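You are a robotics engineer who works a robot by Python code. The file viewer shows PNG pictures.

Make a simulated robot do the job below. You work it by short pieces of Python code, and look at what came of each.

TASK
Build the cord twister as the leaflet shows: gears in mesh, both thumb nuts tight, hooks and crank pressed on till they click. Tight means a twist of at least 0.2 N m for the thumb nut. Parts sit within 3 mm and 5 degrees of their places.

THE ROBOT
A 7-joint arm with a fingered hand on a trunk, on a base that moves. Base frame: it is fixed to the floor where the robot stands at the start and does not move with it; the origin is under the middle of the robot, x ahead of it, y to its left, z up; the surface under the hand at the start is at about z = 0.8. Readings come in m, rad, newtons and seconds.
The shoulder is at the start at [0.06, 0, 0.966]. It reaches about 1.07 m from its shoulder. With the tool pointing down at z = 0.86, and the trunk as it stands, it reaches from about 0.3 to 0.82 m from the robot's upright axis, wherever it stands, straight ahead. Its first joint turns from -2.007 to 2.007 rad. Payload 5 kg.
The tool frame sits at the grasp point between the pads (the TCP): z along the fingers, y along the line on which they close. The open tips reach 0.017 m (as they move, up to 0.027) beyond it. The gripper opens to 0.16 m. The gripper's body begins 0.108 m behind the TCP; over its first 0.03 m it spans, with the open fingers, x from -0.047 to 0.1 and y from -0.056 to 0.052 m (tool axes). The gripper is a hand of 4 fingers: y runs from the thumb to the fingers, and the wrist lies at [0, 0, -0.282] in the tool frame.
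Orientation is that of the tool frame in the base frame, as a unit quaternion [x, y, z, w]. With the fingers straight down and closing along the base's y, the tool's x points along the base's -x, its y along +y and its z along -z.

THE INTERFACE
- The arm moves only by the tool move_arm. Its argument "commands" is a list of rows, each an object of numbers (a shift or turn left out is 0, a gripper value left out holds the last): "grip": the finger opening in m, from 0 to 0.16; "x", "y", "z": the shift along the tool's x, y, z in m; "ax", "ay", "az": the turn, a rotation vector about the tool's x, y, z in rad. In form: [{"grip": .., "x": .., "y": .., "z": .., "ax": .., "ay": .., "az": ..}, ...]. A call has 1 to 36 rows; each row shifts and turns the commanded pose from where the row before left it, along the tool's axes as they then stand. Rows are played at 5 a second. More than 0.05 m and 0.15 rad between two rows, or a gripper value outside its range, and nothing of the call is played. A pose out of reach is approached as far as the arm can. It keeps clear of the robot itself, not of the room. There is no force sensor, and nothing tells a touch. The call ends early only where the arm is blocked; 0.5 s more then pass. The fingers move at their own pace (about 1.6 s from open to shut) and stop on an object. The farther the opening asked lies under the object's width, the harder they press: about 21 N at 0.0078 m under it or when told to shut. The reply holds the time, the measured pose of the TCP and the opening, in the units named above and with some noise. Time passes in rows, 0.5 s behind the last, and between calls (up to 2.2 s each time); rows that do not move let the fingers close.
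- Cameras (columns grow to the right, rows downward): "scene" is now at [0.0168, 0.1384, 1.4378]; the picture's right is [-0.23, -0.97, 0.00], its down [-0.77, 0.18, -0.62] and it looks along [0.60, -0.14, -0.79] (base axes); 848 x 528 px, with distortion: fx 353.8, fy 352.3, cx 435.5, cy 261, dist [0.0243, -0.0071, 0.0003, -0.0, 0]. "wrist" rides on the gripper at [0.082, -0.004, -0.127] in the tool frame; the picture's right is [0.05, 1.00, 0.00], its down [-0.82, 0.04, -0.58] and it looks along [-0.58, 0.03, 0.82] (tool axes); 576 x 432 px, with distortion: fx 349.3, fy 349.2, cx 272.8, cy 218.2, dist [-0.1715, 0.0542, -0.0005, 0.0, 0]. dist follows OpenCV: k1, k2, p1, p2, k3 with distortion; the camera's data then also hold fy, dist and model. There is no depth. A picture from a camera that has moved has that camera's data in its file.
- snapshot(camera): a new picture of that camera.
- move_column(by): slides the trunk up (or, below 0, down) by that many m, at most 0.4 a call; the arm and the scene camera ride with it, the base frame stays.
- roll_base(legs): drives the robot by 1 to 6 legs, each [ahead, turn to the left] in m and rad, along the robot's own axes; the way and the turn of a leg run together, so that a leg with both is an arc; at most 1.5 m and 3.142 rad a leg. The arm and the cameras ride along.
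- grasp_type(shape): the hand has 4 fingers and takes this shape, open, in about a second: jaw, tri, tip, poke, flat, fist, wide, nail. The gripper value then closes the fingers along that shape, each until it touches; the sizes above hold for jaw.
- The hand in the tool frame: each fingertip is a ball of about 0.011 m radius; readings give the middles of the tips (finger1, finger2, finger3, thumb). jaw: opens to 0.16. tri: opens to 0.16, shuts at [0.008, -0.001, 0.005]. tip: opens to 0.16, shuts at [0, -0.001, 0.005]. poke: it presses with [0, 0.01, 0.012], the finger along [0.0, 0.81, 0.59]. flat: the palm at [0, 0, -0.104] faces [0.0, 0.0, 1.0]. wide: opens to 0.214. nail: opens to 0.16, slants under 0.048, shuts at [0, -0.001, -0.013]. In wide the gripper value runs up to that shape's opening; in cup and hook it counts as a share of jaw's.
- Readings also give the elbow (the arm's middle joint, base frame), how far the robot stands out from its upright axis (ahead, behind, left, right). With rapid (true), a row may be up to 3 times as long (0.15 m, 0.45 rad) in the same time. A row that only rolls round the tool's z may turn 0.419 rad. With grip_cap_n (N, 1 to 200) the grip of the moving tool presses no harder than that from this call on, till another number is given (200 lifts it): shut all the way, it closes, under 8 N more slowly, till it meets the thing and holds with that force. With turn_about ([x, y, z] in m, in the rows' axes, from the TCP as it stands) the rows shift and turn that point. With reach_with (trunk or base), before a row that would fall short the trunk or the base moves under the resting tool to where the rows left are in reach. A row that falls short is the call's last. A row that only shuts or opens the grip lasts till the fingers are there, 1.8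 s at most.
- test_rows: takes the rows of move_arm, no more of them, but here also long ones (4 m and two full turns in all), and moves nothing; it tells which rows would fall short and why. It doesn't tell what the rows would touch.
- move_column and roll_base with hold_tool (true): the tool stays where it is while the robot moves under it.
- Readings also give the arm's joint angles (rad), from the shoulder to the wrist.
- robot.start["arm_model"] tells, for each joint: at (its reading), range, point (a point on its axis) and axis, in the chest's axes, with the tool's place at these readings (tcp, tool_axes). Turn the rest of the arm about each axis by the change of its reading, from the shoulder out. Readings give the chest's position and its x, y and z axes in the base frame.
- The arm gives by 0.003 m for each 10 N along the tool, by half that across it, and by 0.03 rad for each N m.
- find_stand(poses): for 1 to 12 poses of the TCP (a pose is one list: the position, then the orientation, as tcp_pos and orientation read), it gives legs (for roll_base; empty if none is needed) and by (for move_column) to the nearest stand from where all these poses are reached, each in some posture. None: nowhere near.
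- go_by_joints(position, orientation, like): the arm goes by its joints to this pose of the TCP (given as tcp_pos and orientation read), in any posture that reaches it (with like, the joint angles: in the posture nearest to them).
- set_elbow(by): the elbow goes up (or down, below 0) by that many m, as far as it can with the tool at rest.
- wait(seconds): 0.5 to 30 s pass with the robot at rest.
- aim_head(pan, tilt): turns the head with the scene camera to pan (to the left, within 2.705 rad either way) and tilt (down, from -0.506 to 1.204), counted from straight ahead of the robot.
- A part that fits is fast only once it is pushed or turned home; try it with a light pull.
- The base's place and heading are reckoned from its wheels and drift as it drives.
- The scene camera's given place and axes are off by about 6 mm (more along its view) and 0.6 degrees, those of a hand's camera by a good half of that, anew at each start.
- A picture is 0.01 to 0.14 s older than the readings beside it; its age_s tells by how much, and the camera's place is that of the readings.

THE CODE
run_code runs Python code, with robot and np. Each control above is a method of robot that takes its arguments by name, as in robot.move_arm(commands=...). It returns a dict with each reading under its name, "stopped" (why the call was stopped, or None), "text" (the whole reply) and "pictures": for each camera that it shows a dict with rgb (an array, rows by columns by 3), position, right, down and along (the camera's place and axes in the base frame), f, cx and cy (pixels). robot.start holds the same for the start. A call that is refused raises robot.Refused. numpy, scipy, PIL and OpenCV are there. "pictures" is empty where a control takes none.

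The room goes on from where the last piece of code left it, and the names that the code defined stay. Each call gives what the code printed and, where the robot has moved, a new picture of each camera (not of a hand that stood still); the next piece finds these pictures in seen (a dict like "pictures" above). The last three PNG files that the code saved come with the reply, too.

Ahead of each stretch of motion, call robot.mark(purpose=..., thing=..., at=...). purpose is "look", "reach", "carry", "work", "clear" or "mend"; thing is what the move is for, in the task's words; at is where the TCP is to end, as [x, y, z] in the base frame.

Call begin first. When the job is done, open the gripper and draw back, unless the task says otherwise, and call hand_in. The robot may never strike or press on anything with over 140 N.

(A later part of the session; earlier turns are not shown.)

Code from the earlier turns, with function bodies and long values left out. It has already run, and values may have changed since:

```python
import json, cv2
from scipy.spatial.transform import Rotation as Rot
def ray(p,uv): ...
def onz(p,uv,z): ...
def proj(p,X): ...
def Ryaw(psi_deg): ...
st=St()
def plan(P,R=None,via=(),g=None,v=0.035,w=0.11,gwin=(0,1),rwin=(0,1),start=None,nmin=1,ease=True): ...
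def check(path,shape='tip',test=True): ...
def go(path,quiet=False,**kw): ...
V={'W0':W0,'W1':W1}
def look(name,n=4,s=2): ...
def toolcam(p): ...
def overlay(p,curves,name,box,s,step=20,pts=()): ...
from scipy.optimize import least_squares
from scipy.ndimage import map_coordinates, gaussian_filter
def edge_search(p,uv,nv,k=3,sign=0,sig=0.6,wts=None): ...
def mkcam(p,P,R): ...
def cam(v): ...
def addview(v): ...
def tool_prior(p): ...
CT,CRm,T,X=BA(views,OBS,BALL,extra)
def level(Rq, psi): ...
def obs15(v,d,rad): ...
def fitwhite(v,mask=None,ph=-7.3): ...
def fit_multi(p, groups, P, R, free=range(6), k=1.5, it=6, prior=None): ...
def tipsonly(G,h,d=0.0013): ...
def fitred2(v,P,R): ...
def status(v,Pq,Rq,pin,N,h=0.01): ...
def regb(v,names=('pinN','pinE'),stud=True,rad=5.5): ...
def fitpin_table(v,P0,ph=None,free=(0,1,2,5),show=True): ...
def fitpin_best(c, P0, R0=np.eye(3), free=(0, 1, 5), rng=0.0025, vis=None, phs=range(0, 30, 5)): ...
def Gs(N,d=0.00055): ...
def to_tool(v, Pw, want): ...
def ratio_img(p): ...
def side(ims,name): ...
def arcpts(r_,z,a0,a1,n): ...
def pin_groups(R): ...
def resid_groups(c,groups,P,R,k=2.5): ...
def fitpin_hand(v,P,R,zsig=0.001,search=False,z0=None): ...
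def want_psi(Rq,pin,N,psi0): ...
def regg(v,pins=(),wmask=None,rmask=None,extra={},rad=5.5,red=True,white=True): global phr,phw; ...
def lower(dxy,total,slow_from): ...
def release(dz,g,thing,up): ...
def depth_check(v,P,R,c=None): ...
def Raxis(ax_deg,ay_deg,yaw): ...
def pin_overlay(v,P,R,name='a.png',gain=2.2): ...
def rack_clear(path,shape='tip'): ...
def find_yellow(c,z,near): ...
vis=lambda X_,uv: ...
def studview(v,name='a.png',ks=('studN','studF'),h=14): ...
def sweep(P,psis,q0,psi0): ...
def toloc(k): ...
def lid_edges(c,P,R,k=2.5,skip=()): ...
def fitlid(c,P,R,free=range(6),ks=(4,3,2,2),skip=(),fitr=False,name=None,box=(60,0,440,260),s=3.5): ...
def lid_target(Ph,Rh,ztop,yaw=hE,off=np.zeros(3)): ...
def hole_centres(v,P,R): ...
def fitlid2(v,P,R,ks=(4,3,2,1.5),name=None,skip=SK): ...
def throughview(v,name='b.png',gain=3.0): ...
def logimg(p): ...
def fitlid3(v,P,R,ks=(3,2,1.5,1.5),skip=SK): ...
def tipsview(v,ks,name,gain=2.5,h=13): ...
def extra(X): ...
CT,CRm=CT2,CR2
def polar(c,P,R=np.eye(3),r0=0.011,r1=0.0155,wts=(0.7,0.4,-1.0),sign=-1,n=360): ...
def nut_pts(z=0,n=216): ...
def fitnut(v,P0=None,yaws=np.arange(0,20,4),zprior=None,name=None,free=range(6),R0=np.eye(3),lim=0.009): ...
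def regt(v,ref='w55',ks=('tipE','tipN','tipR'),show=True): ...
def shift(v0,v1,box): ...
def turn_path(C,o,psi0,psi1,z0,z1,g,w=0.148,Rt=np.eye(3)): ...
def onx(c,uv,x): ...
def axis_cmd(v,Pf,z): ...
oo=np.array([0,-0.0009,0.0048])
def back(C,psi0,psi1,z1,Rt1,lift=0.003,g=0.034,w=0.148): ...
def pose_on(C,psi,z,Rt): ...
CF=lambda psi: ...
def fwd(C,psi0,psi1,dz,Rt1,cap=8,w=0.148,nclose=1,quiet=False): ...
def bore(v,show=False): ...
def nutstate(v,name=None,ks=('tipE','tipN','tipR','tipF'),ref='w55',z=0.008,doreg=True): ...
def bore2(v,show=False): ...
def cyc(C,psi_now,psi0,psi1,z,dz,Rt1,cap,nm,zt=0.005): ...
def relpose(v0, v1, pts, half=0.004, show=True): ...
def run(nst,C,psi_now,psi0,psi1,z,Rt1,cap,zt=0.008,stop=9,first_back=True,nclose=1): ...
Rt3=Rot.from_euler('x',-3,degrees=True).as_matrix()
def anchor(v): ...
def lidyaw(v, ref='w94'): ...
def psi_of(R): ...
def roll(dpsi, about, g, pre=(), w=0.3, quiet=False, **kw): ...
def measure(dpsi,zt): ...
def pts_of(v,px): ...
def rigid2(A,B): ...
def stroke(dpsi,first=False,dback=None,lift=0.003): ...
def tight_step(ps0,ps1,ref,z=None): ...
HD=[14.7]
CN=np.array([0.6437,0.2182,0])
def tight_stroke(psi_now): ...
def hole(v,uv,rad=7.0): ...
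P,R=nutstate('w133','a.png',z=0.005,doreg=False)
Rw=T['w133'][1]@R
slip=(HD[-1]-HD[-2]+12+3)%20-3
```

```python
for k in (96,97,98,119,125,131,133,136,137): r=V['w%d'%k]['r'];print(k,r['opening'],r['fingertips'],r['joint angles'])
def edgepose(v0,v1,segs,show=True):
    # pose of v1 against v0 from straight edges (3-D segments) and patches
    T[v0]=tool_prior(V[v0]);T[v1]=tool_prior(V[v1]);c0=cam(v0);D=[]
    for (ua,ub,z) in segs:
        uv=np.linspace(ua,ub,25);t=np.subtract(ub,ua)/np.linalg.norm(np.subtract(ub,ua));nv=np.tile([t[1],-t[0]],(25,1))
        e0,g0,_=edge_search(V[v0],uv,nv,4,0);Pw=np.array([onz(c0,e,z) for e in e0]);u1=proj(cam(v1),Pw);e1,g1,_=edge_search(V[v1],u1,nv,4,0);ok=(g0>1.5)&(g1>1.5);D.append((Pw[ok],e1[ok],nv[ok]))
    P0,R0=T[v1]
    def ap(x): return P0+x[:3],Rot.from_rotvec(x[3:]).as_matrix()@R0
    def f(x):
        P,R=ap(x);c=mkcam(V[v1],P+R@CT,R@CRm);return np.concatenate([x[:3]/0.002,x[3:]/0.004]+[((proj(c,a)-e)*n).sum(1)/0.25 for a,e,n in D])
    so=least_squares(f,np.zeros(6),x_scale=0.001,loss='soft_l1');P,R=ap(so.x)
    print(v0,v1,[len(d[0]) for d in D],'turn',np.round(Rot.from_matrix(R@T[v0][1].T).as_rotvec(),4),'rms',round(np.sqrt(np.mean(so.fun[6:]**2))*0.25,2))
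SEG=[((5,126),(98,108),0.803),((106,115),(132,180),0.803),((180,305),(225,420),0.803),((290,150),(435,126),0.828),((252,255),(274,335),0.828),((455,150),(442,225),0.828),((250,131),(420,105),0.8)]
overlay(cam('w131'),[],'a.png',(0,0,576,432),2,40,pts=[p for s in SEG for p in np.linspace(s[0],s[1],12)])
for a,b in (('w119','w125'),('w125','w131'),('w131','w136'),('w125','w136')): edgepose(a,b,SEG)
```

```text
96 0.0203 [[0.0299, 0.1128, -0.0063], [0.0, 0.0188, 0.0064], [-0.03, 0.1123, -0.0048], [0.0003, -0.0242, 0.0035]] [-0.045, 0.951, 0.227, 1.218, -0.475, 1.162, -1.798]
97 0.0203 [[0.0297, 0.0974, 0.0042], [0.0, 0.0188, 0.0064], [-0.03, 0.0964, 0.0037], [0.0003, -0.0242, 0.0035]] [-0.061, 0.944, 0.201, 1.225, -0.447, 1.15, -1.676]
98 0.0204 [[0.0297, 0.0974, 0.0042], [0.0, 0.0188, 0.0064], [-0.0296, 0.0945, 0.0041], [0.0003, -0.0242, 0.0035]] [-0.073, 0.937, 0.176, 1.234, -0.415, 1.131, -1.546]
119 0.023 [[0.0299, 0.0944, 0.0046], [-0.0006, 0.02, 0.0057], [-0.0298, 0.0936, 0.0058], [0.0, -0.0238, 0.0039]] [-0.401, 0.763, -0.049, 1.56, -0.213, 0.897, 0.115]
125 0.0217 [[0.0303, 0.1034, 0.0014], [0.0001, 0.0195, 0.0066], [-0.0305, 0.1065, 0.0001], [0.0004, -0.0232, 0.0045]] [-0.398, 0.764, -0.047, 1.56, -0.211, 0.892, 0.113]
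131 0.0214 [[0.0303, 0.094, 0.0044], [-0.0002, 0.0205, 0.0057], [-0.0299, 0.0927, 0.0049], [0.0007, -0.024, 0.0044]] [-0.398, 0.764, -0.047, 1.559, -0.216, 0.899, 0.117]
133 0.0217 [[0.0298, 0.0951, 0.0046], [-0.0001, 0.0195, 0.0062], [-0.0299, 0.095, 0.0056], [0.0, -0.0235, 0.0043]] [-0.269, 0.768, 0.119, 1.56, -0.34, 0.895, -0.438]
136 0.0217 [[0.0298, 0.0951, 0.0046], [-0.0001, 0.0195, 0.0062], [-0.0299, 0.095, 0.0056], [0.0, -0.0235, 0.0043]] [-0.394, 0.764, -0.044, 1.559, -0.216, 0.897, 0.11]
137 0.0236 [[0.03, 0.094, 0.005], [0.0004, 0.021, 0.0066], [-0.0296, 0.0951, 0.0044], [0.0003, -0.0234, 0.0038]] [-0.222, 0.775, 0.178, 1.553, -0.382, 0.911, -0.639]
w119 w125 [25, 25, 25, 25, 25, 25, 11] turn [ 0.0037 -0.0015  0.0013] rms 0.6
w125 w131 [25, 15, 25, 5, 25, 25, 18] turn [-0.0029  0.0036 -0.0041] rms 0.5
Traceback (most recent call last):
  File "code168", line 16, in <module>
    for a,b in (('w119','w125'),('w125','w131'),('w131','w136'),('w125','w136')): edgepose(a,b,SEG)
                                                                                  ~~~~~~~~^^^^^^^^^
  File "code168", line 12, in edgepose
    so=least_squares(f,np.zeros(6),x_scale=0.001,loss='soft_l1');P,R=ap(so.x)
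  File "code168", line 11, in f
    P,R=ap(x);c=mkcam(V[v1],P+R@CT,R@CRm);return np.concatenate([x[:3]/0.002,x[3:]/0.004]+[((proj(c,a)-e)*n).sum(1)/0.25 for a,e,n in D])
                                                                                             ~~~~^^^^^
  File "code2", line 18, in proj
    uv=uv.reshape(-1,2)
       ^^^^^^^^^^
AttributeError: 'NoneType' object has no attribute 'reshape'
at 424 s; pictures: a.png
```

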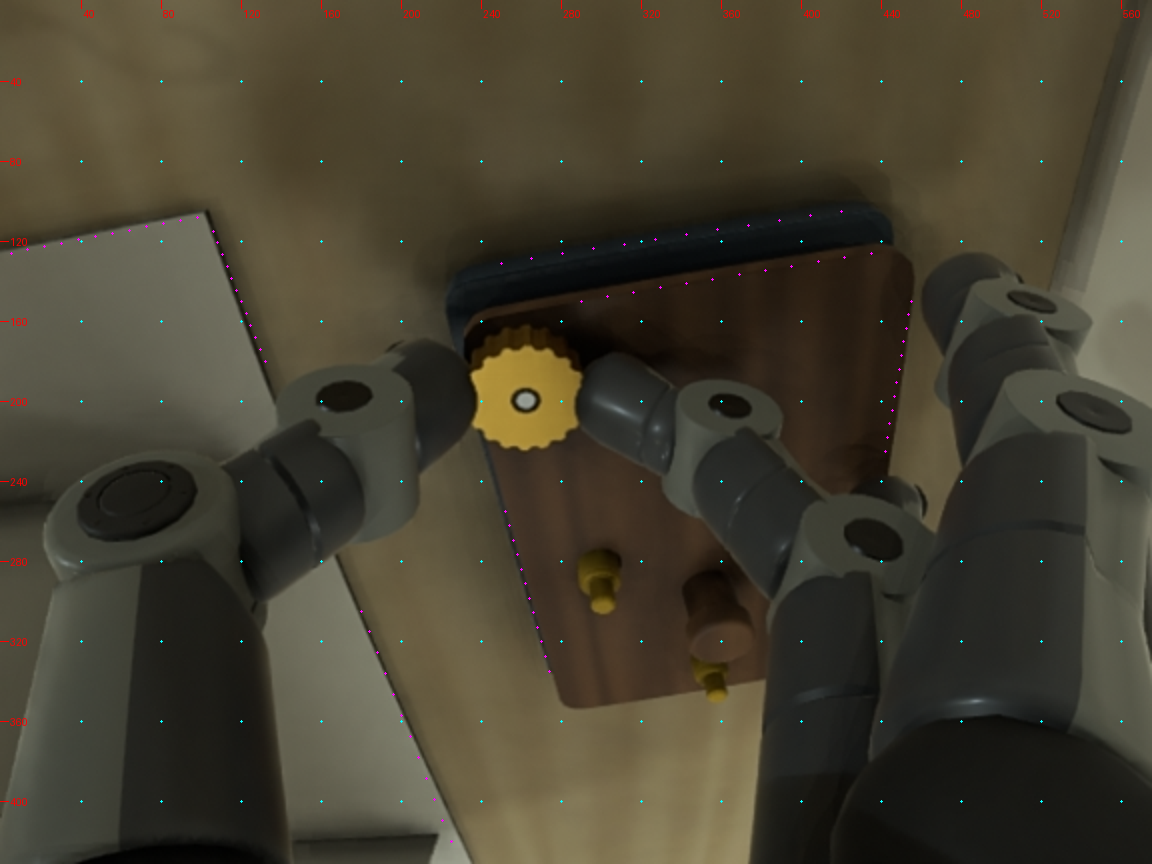

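```python
def densepose(v0,v1,regions,show=True):
    # photometric alignment of flat regions (polygon in v0, height)
    T[v0]=tool_prior(V[v0]);T[v1]=tool_prior(V[v1]);c0=cam(v0)
    def hp(v):
        a=np.log(V[v]['rgb'].astype(float)+8);return gaussian_filter(a,(0.9,0.9,0))-gaussian_filter(a,(3,3,0))
    A,B=hp(v0),hp(v1);Pw=[];val=[]
    for poly,z in regions:
        m=np.zeros((432,576),'u1');cv2.fillPoly(m,[np.array(poly,'i4')],1);yy,xx=np.nonzero(m);d=ray(c0,np.c_[xx,yy]);Pw.append(c0['position']+d*((z-c0['position'][2])/d[:,2])[:,None]);val.append(A[yy,xx])
    Pw=np.concatenate(Pw);val=np.concatenate(val);P0,R0=T[v1]
    def ap(x): return P0+x[:3],Rot.from_rotvec(x[3:]).as_matrix()@R0
    def f(x):
        P,R=ap(x);u=proj(mkcam(V[v1],P+R@CT,R@CRm),Pw);return np.r_[(np.stack([map_coordinates(B[...,k],[u[:,1],u[:,0]],order=1,mode='nearest') for k in range(3)],-1)-val).ravel()/0.02,x[:3]/0.002,x[3:]/0.004]
    so=least_squares(f,np.zeros(6),x_scale=0.001,loss='soft_l1',diff_step=None,jac='3-point');P,R=ap(so.x)
    print(v0,v1,'turn',np.round(Rot.from_matrix(R@T[v0][1].T).as_rotvec(),4),'shift',np.round((P-T[v0][0])*1e3,2),'rms',round(np.sqrt(np.mean(so.fun**2)),2))
REG=[([(4,118),(106,98),(138,185),(126,190),(99,114),(4,132)],0.803),([(172,300),(186,296),(236,426),(150,426),(150,412),(215,410)],0.803),([(280,142),(450,115),(462,135),(450,222),(438,222),(445,135),(282,156)],0.828),([(246,258),(258,256),(284,345),(345,338),(346,350),(272,362)],0.828)]
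for a,b in (('w119','w125'),('w125','w131'),('w131','w136'),('w125','w136'),('w119','w136')): densepose(a,b,REG)
```

```text
w119 w125 turn [ 0.0012 -0.0035  0.0021] shift [ 0.51 -0.72 -0.61] rms 1.33
w125 w131 turn [-0.0026  0.0026 -0.0038] shift [-0.63 -0.21  0.3 ] rms 1.11
w131 w136 turn [0.0013 0.0009 0.0085] shift [-0.12  0.15 -0.57] rms 0.97
w125 w136 turn [-0.0014  0.0037  0.0047] shift [-0.74 -0.06 -0.27] rms 1.04
w119 w136 turn [-0.0004  0.0003  0.0067] shift [-0.26 -0.83 -0.98] rms 1.23
at 424 s; pictures: none, as the robot has not moved
```

```python
m=tight_step(-42,-48,'w133')
if m is not None and abs(m[2][0])<0.002 and m[2][2]<0.008: m=tight_step(-48,-54,'w133')
print(st.r['opening'],st.r['fingertips'])
```

```text
w138 t 424.5 in hand [-0.1 -0.5  6.2] heading 14.3 slip mod 20 5.7 depth 0.13 cmd [0.6442 0.2186 0.8461] err [ 0.4 -0.   1.9] rotz 0.0008
   wind-up (array([-0.006 ,  0.0013, -0.0045]), array([ 1.52, -0.23, -0.08]))
w139 t 425.2 in hand [-1.3 -0.7  6.5] heading 13.8 slip mod 20 5.5 depth 0.04 cmd [0.6442 0.2186 0.8461] err [-0.3  1.   0.7] rotz 0.0018
   wind-up (array([0.001 , 0.001 , 0.0028]), array([0.4 , 0.69, 0.28]))
0.023 [[0.03, 0.094, 0.005], [-0.0008, 0.0201, 0.0057], [-0.0296, 0.0951, 0.0044], [0.0004, -0.0231, 0.0036]]
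at 425 s; pictures: scene, wrist, a.png
```

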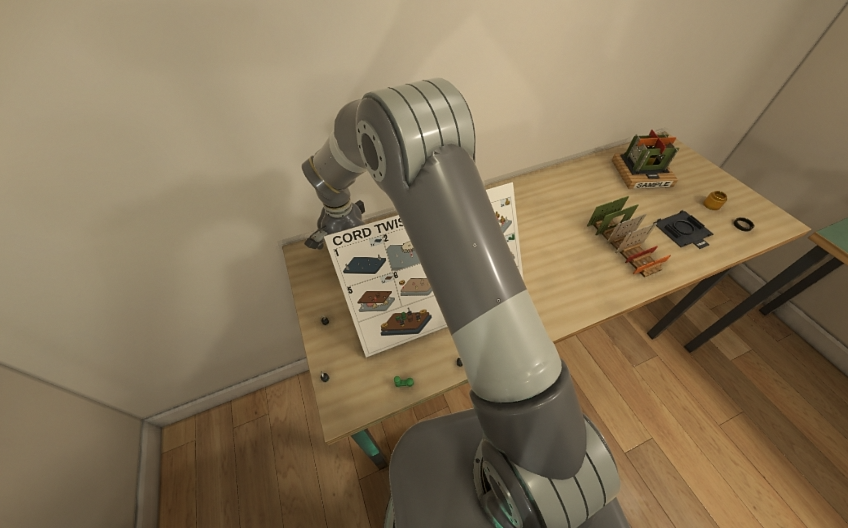

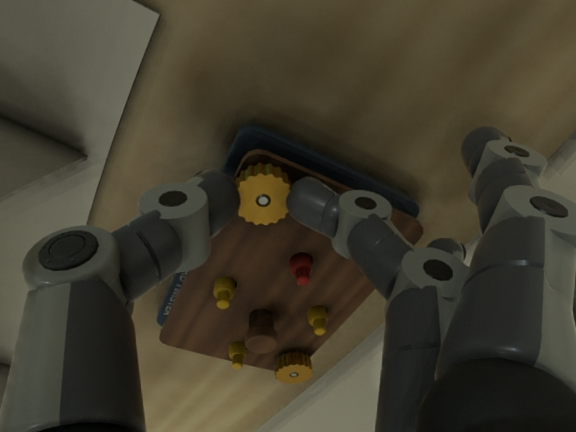

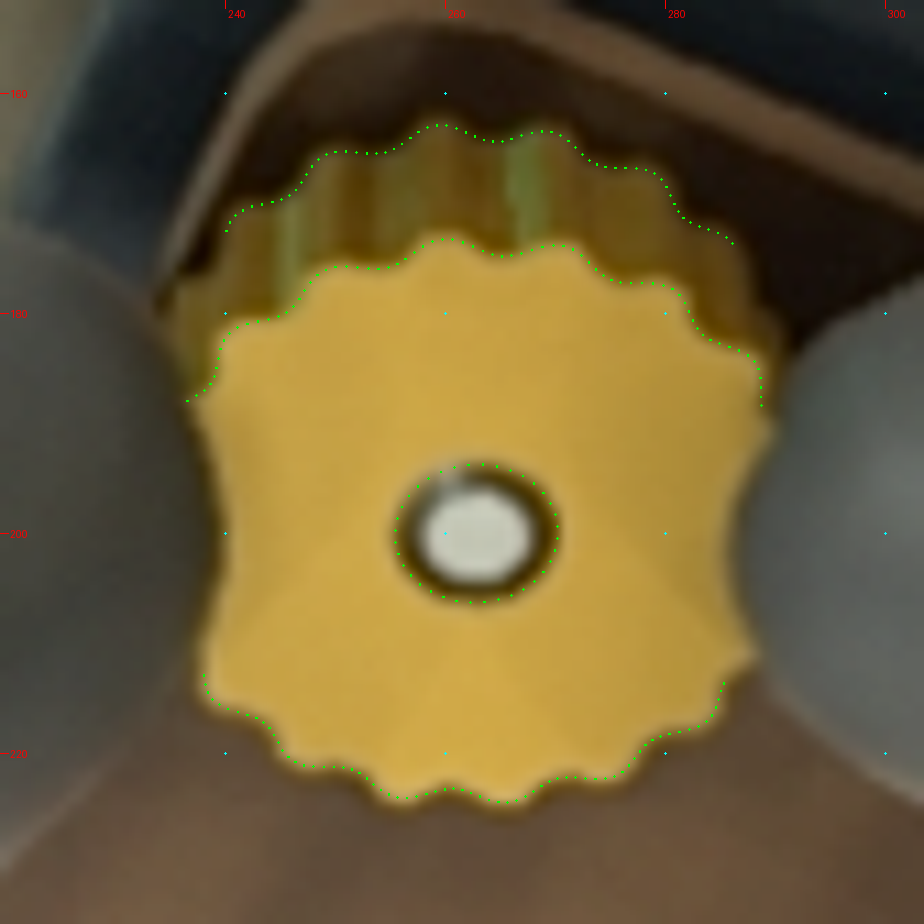

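```python
go([(st.P,st.R,0.034)],grip_cap_n=200)
look('w140',6,2)
REG2=[([(95,0),(160,5),(120,110),(95,200),(82,195),(105,105),(145,22),(92,12)],0.803),([(20,112),(90,148),(88,165),(15,128)],0.81),([(270,150),(425,210),(430,232),(400,262),(392,250),(412,228),(266,166)],0.828),([(160,330),(172,330),(228,350),(226,364),(158,346)],0.828),([(312,345),(372,286),(380,296),(320,356)],0.828),([(214,284),(234,284),(234,310),(214,310)],0.84),([(292,258),(314,258),(314,286),(292,286)],0.84),([(308,312),(330,312),(330,336),(308,336)],0.84)]
for a,b in (('w140','w139'),('w133','w139'),('w133','w140'),('w128','w140'),('w122','w140')): densepose(a,b,REG2)
nutstate('w140',z=0.005,doreg=False);
```

```text
t 427.4 cmd [0.6442 0.2186 0.8461] err mm [ 0.9 -1.1  0.4] rot err [0.002  0.0009 0.0018] open 0.0354 q [-0.26, 0.77, 0.124, 1.557, -0.339, 0.901, -0.447] chest [0.0, 0.0, 1.1161]
w140 w139 turn [0.0008 0.001  0.0031] shift [-1.35  1.04  0.6 ] rms 4.75
w133 w139 turn [0.0042 0.0031 0.0037] shift [-0.07  0.1   0.4 ] rms 1.7
w133 w140 turn [0.0044 0.0035 0.0003] shift [ 1.34 -0.85  0.01] rms 5.0
w128 w140 turn [ 0.0002 -0.0008 -0.0023] shift [ 1.18 -1.11 -0.31] rms 4.99
w122 w140 turn [-0.003   0.0012 -0.0023] shift [ 0.83 -1.27 -0.16] rms 5.05
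w140 P [ 0.35 -1.11  6.07] axis deg [-0.2 -3.2] yaw 11.7 {'n': [75, 69, 36, 63], 'rms': 0.14, 'bias': array([0.2 , 0.11, 0.06, 0.31])}
  world top [644.68 218.23 839.95] cmd frame [643.38 218.39 839.98] lobe heading 14.4 tips [[0.03, 0.1251, -0.015], [-0.0007, 0.0267, 0.0063], [-0.0303, 0.1235, -0.0153], [0.0001, -0.0285, 0.0038]]
at 427 s; pictures: scene, wrist, w140.png
```

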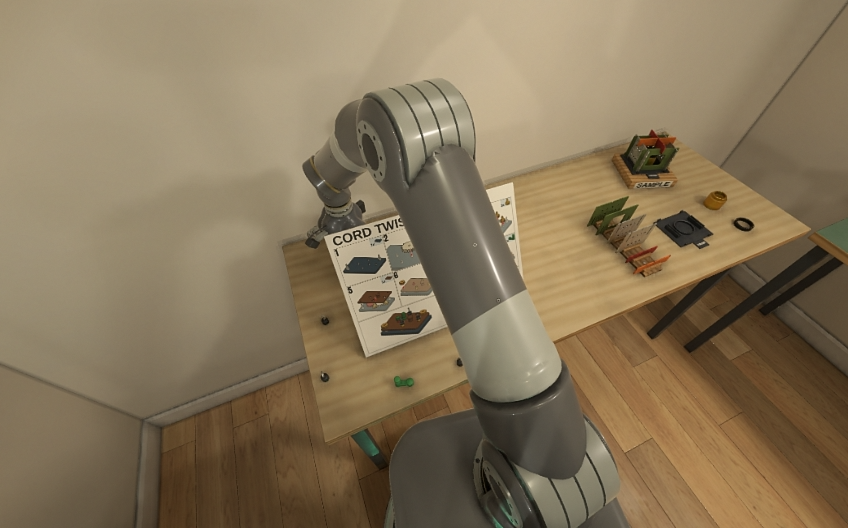

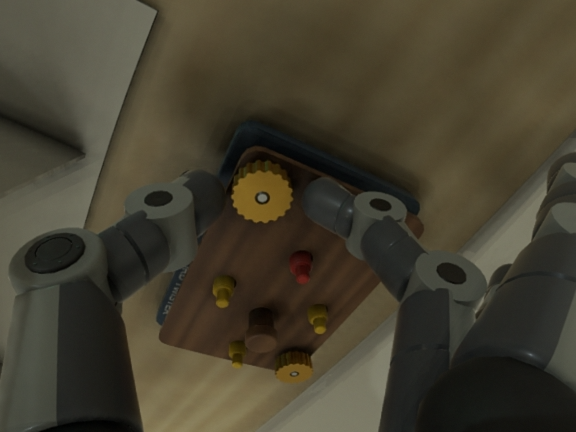

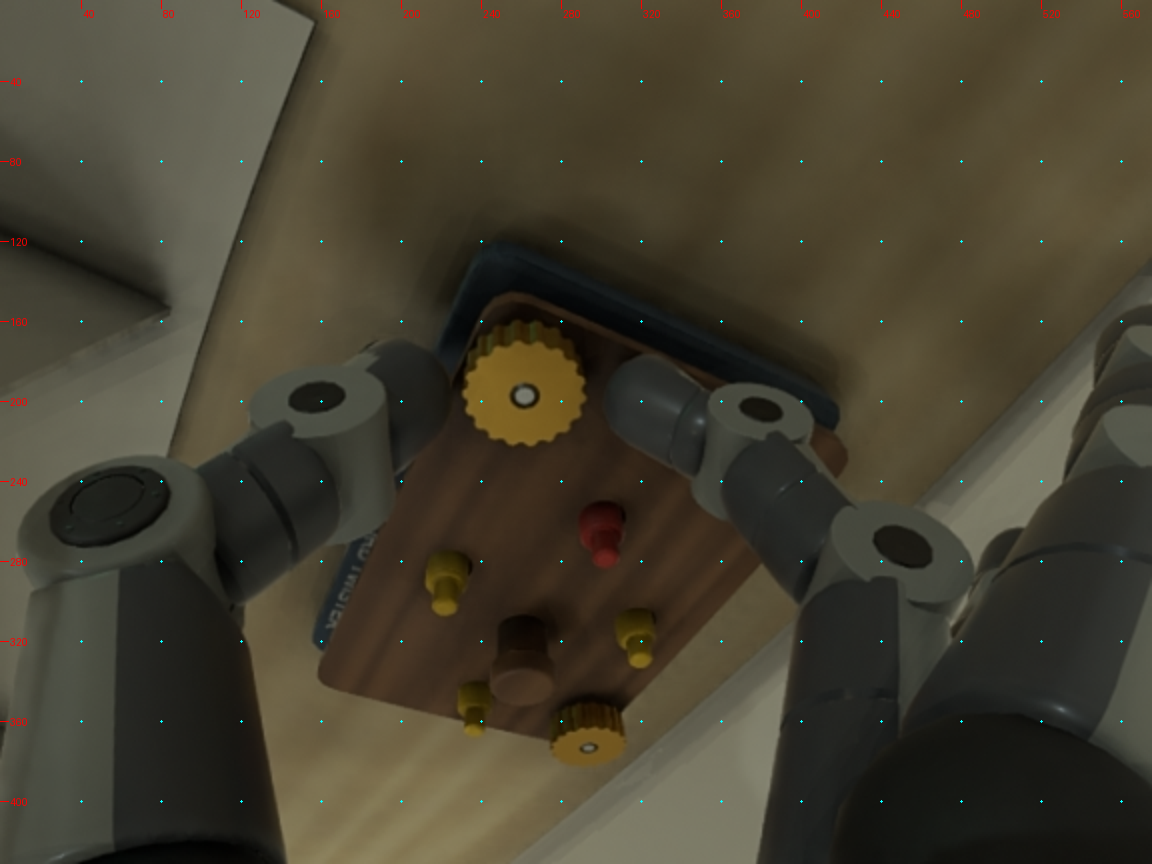

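```python
c=toolcam(V['w140']);u=hole('w140',(262,198));pt=onz(c,u,0.0042);print(pt)
CN=(V['w140']['cmd'][0]+V['w140']['cmd'][1]@pt)*[1,1,0];print(CN)
go([(*pose_on(CN,ps,z,Rt3),0.033) for ps,z in ((-60,0.8462),(-64.5,0.8459))],quiet=True)
look('w141',4,0);nutstate('w141',z=0.005,doreg=False);vn=[141];HD=[14.4]
go([(st.P,st.R,0.0)]*4,grip_cap_n=200)
m=measure(0,0.005);print(st.r['fingertips'])
m=tight_step(-64.5,-72.5,'w141')
```

```text
[ 0.0015 -0.0011  0.0042]
[0.6426 0.2193 0.    ]
w141 P [-1.38 -0.96  6.35] axis deg [-0.  -3.4] yaw 0.7 {'n': [76, 70, 36, 62], 'rms': 0.17, 'bias': array([0.24, 0.18, 0.05, 0.12])}
  world top [645.53 218.1  840.34] cmd frame [643.22 218.08 839.5 ] lobe heading 14.5 tips [[0.0302, 0.1224, -0.0122], [0.0004, 0.0257, 0.0061], [-0.0299, 0.1218, -0.0122], [0.0001, -0.0285, 0.0038]]
t 430.1 cmd [0.6432 0.2196 0.8459] err mm [ 0.5 -0.7  0.2] rot err [ 0.0008  0.0018 -0.0014] open 0.0222 q [-0.302, 0.764, 0.077, 1.562, -0.302, 0.894, -0.278] chest [-0.0001, 0.0001, 1.1161]
w142 t 430.1 in hand [-1.5 -0.6  5.6] heading 14.3 slip mod 20 -0.1 depth 0.13 cmd [0.6432 0.2196 0.8459] err [ 0.5 -0.7  0.2] rotz -0.0014
[[0.0308, 0.1039, -0.0002], [0.0, 0.0201, 0.0059], [-0.0297, 0.0997, 0.003], [-0.0003, -0.024, 0.0039]]
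w143 t 430.9 in hand [-1.2 -0.6  5.5] heading 13.8 slip mod 20 7.5 depth -0.02 cmd [0.6432 0.2195 0.8459] err [ 0.6 -0.8  0.1] rotz 0.0072
   wind-up (array([0.0023, 0.002 , 0.0061]), array([ 1.98, -0.27, -0.09]))
at 431 s; pictures: scene, wrist, a.png
```

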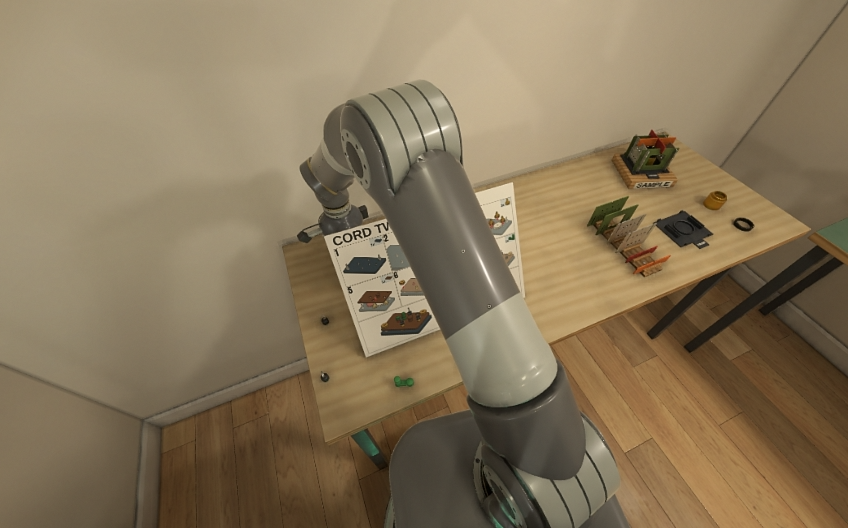

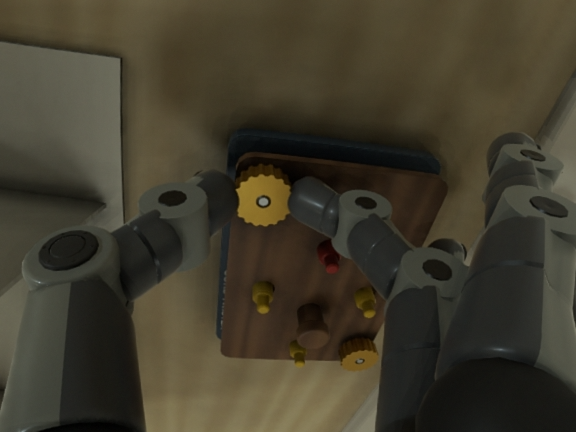

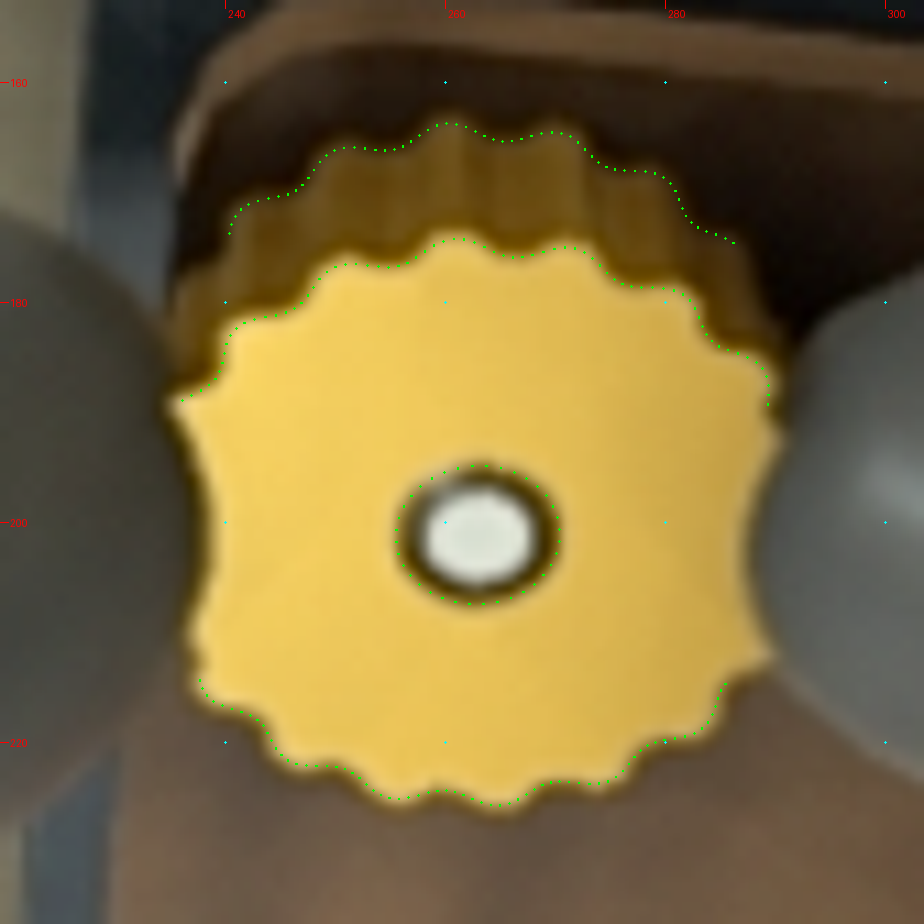

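```python
print(st.r['opening'],st.r['fingertips'])
r=robot.wait(seconds=1.5);print(r['t'],r['opening'],r['fingertips'],r['joint angles']);st.r=r
m=measure(0,0.005)
m=tight_step(-72.5,-81,'w141');print(st.r['opening'],st.r['fingertips'])
```

```text
0.0222 [[0.0296, 0.104, 0.0006], [0.0, 0.0201, 0.0059], [-0.0297, 0.0947, 0.0044], [-0.0003, -0.024, 0.0039]]
432.4 0.0222 [[0.0302, 0.0948, 0.0049], [0.0, 0.0201, 0.0059], [-0.0297, 0.0947, 0.0044], [-0.0002, -0.0232, 0.0042]] [-0.33, 0.763, 0.04, 1.562, -0.276, 0.892, -0.154]
w144 t 432.4 in hand [-1.3 -0.5  5.6] heading 13.9 slip mod 20 0.1 depth -0.08 cmd [0.6432 0.2195 0.8459] err [ 0.5 -0.8  0.1] rotz 0.0028
w145 t 433.1 in hand [-1.2 -0.6  5.8] heading 13.2 slip mod 20 7.8 depth -0.16 cmd [0.6433 0.2194 0.8459] err [ 0.5 -0.8  0.1] rotz 0.0058
   wind-up (array([-0.0009,  0.0025,  0.0067]), array([ 2.67, -1.42, -1.19]))
0.0216 [[0.0302, 0.0948, 0.0049], [0.0, 0.0201, 0.0059], [-0.0297, 0.0947, 0.0044], [-0.0002, -0.0232, 0.0042]]
at 433 s; pictures: scene, wrist, a.png
```

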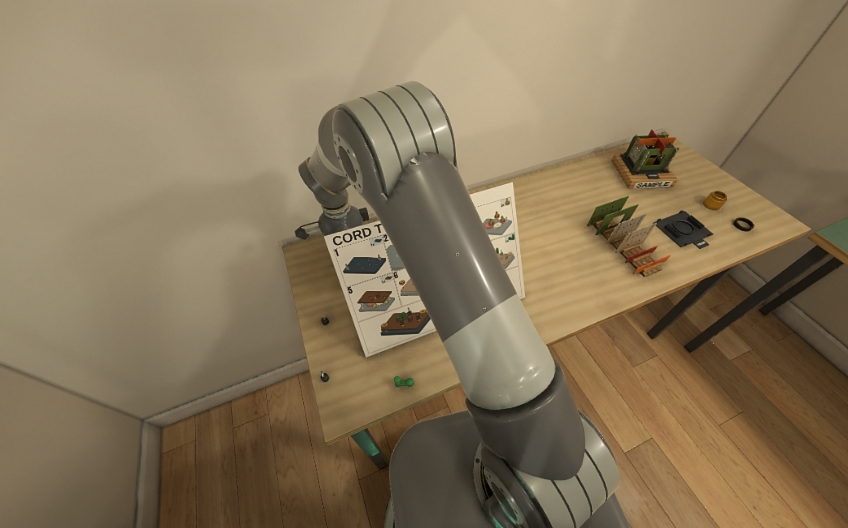

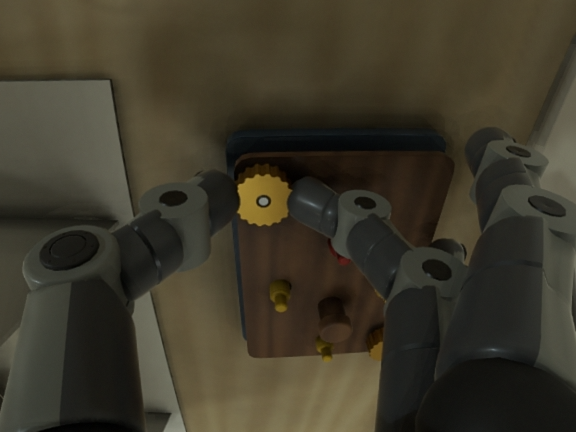

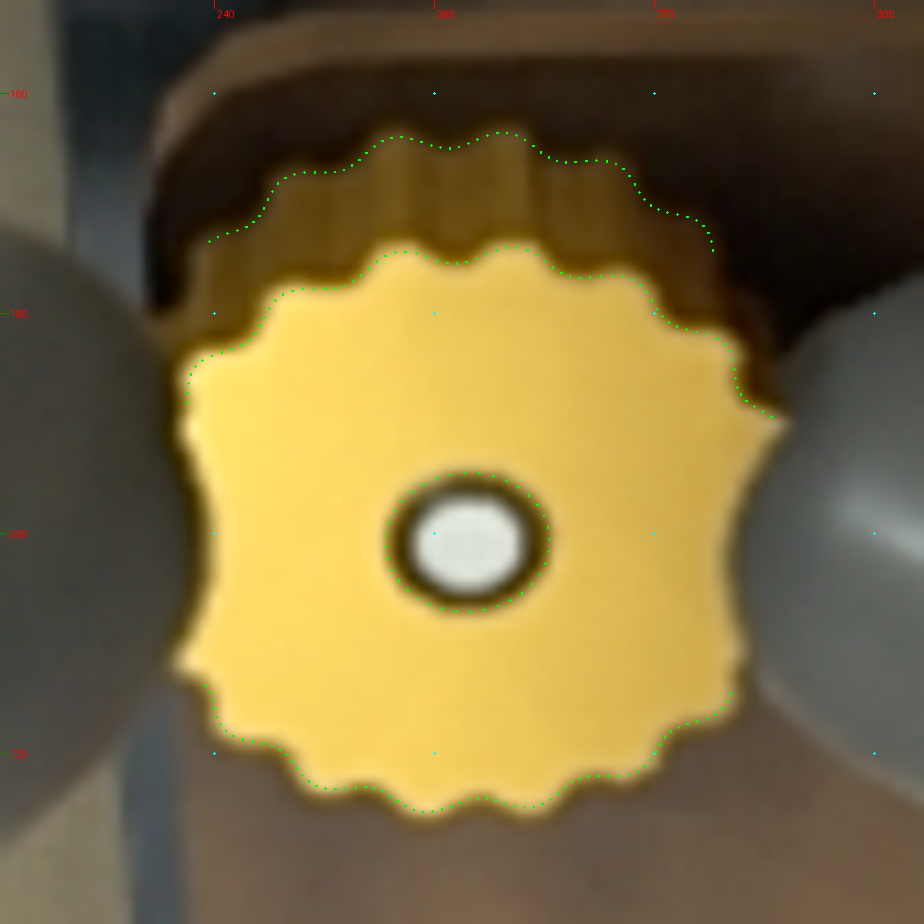

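```python
oo0=oo.copy();oo=oo0+[0,0.002,0]
go([(*pose_on(CN,-80,st.P[2],Rt3),0.0)]+[(*pose_on(CN,-80,st.P[2],Rt3),0.0)]*5)
m=measure(1,0.005);print(st.r['opening'],st.r['fingertips']);print(lidyaw('w146','w141'))
m=tight_step(-80,-90,'w141');print(st.r['opening'],st.r['fingertips'])
oo=oo0
for a in ('w119','w125','w131'): densepose(a,'w147',REG)
```

```text
t 434.3 cmd [0.6413 0.2191 0.8459] err mm [ 2.2 -0.5 -1.5] rot err [-0.0002 -0.003   0.004 ] open 0.0213 q [-0.361, 0.759, 0.003, 1.569, -0.25, 0.883, -0.035] chest [0.0002, -0.0001, 1.1161]
w146 t 434.3 in hand [-1.3  0.1  5.9] heading 13.4 slip mod 20 -0.7 depth -0.11 cmd [0.6413 0.2191 0.8459] err [ 2.2 -0.5 -1.5] rotz 0.004
0.0213 [[0.0302, 0.0948, 0.0049], [0.0, 0.0201, 0.0059], [-0.0297, 0.0947, 0.0044], [-0.0002, -0.0232, 0.0042]]
(array([-0.0001, -0.0026,  0.003 ]), array([ 3.33,  0.09, -0.01]))
w147 t 435.4 in hand [-2.4  0.3  6.1] heading 12.2 slip mod 20 8.8 depth -0.15 cmd [0.6413 0.2193 0.8459] err [ 2.1  0.2 -0.1] rotz 0.0072
   wind-up (array([ 0.004 , -0.004 ,  0.0068]), array([3.04, 1.07, 0.43]))
0.0212 [[0.0302, 0.0948, 0.0049], [-0.0006, 0.0209, 0.0059], [-0.0297, 0.0947, 0.0044], [0.0003, -0.0226, 0.0041]]
w119 w147 turn [ 0.0019 -0.0025  0.0079] shift [-1.11  0.28 -0.96] rms 1.33
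w125 w147 turn [0.001  0.0014 0.0057] shift [-1.57  1.07 -0.24] rms 1.12
w131 w147 turn [ 0.0035 -0.0016  0.0095] shift [-0.96  1.27 -0.56] rms 1.09
at 435 s; pictures: scene, wrist, a.png
```

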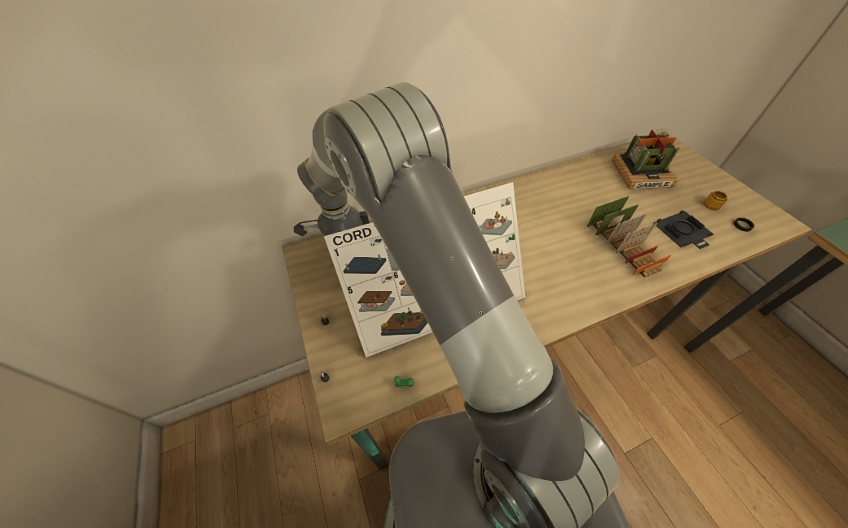

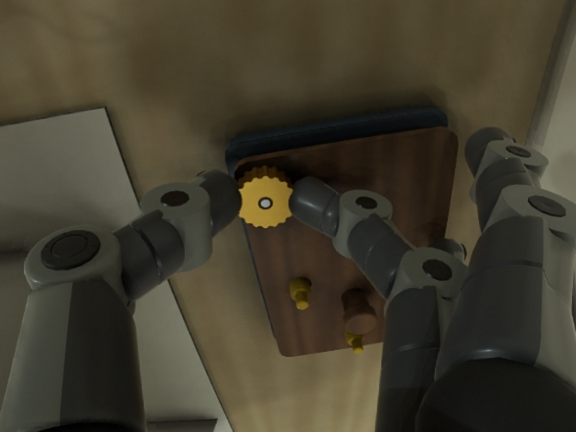

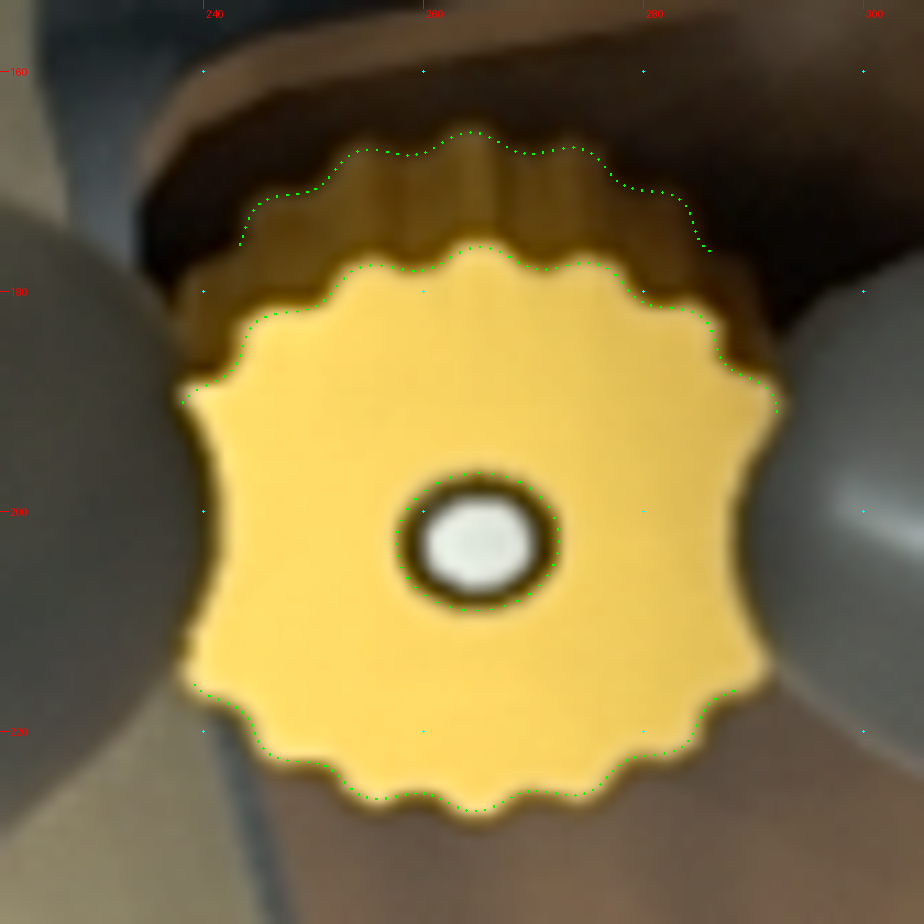

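```python
robot.mark(purpose='clear',thing='thumb nut',at=[0.643,0.219,0.883])
P0=st.P.copy()
go([(st.P,st.R,0.036)]+plan(P0+[0.002,0,0.037],Ryaw(-86)@Rt3,g=0.06,gwin=(0.5,1),v=0.015,start=(P0,st.R,0.036)),grip_cap_n=200)
st.r=robot.grasp_type(shape='tri');st.g=0.16;print(st.r['text'])
look('w148',4,2)
```

```text
t 437.7 cmd [0.6433 0.2193 0.8829] err mm [0.5 0.1 0.9] rot err [ 0.0054 -0.0026 -0.0032] open 0.0592 q [-0.386, 0.703, -0.03, 1.559, -0.248, 0.962, 0.038] chest [0.0, 0.0001, 1.1161]
t: 438.6
tcp_pos: [0.6436, 0.2196, 0.8836]
orientation: [0.684, 0.729, 0.022, 0.017]
opening: 0.1597
shape: tri
fingertips: [[0.0297, 0.0917, 0.0061], [0.0003, 0.088, 0.0068], [-0.0303, 0.125, -0.0139], [0.0006, -0.0896, 0.006]]
joint angles: [-0.386, 0.703, -0.03, 1.559, -0.248, 0.962, 0.038]
elbow: [0.3204, 0.1046, 1.387]
trunk travel left (down, up): [-0.725, 0.265]
robot x, y, heading: [-0.0011, 0.0023, 0.001]
stands out: [0.785, 0.302, 0.345, 0.345]
chest position: [-0.0001, 0.0001, 1.1161]
chest axes: [[1.0, 0.0, -0.0001], [0.0, 1.0, -0.0001], [0.0001, 0.0001, 1.0]]
head pan, tilt: [-0.232, 0.906]
at 439 s; pictures: scene, wrist, w148.png
```

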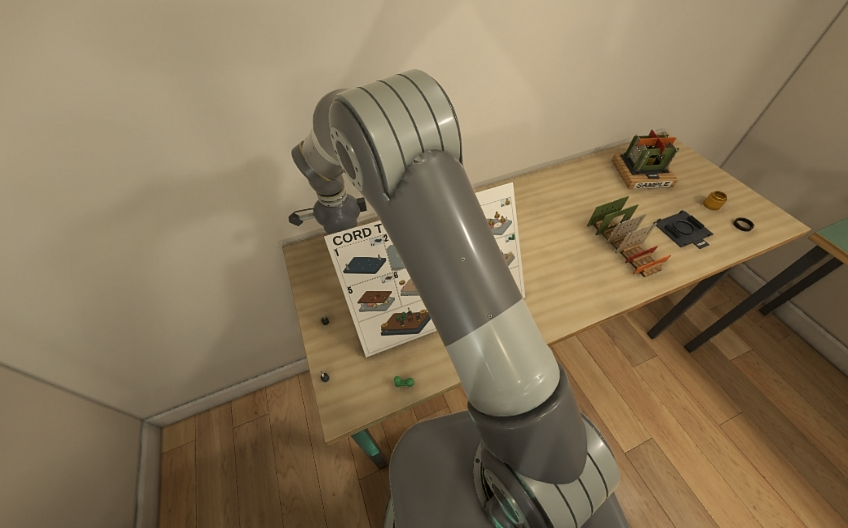

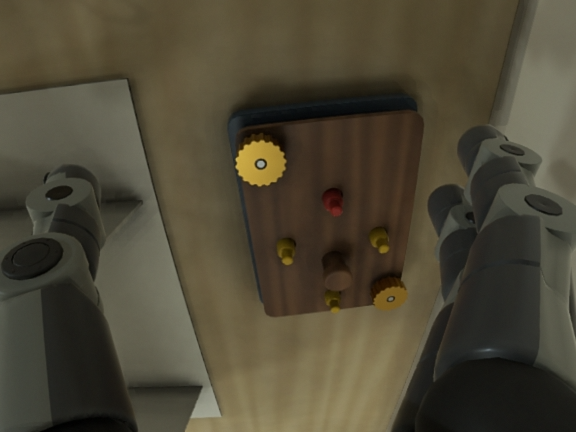

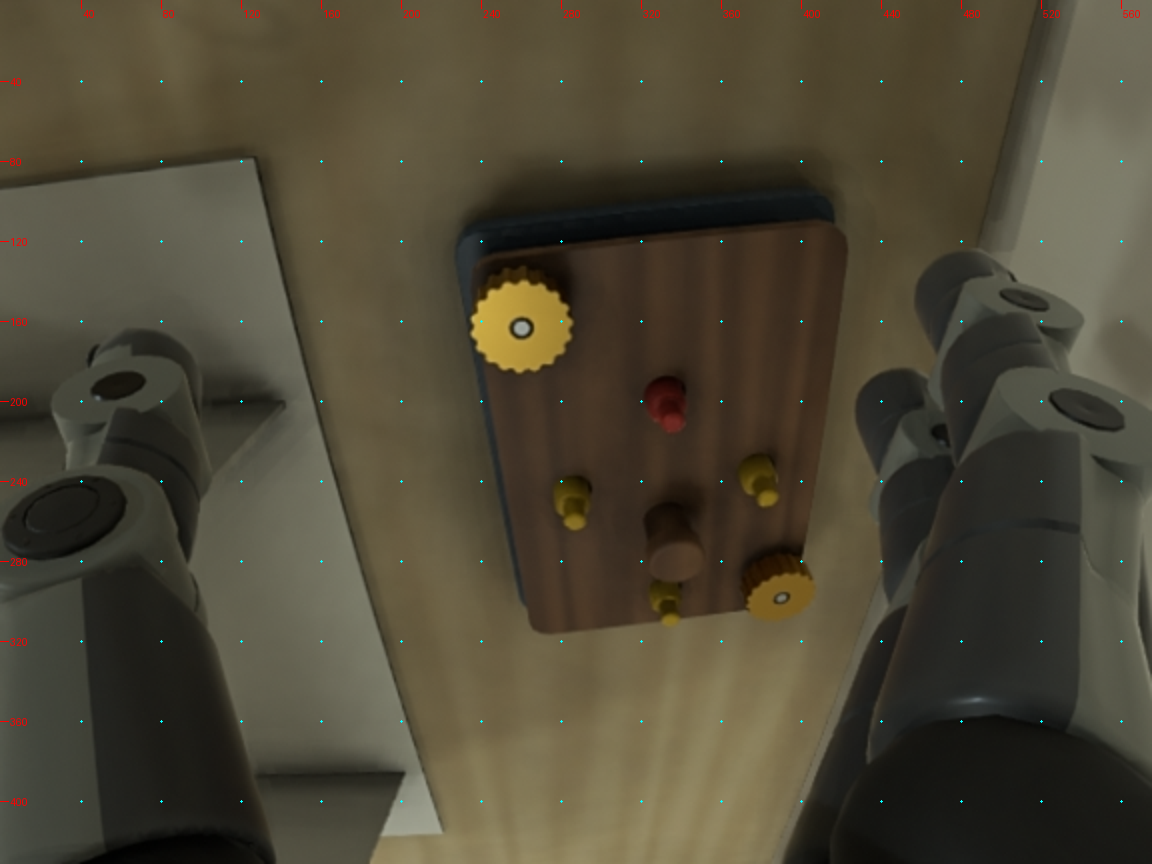

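```python
addview('w148');u=hole('w148',(260.5,163.5),6);Cw=onz(cam('w148'),u,0.8423);print(Cw,T['w148'][0]-st.P)
CN=np.array([0.6428,0.2191,0]);oo=np.array([0.0135,-0.001,0.0048])
Pe,Re=pose_on(CN,-62,0.858,Rt3)
robot.mark(purpose='reach',thing='thumb nut',at=[float(Pe[0]),float(Pe[1]),0.846])
pa=[(st.P,st.R,0.11),(st.P,st.R,0.07)]
pb=plan(Pe+[0,0,0.016],Re,g=0.034,start=pa[-1],w=0.1)+[(Pe+[0,0,0.008],Re,0.03),(Pe,Re,0.028)]
check(pb,shape='tip',test=False)
go([(st.P+[0,0,-0.0005],st.R,0.07)]+pb)
print(st.r['fingertips']);look('w149',4,2)
```

```text
[0.6435 0.2191 0.8423] [0.0008 0.0001 0.0005]
rows 8 min clear leaf,wall,arm,-ikerr [ 0.055   0.026   0.0657 -0.    ] q end [-0.28  0.75  0.08  1.56 -0.31  0.92 -0.35] q7 range [-0.36 -0.01]
t 442.7 cmd [0.6498 0.2075 0.858 ] err mm [ 1.1 -0.8  1. ] rot err [ 0.0005 -0.0014 -0.0029] open 0.0296 q [-0.276, 0.749, 0.082, 1.553, -0.307, 0.918, -0.349] chest [-0.0001, 0.0001, 1.1161]
[[0.0301, 0.0232, 0.0061], [0.0003, 0.0227, 0.0066], [-0.031, 0.1186, -0.0096], [-0.0002, -0.0266, 0.0034]]
at 443 s; pictures: scene, wrist, w149.png
```

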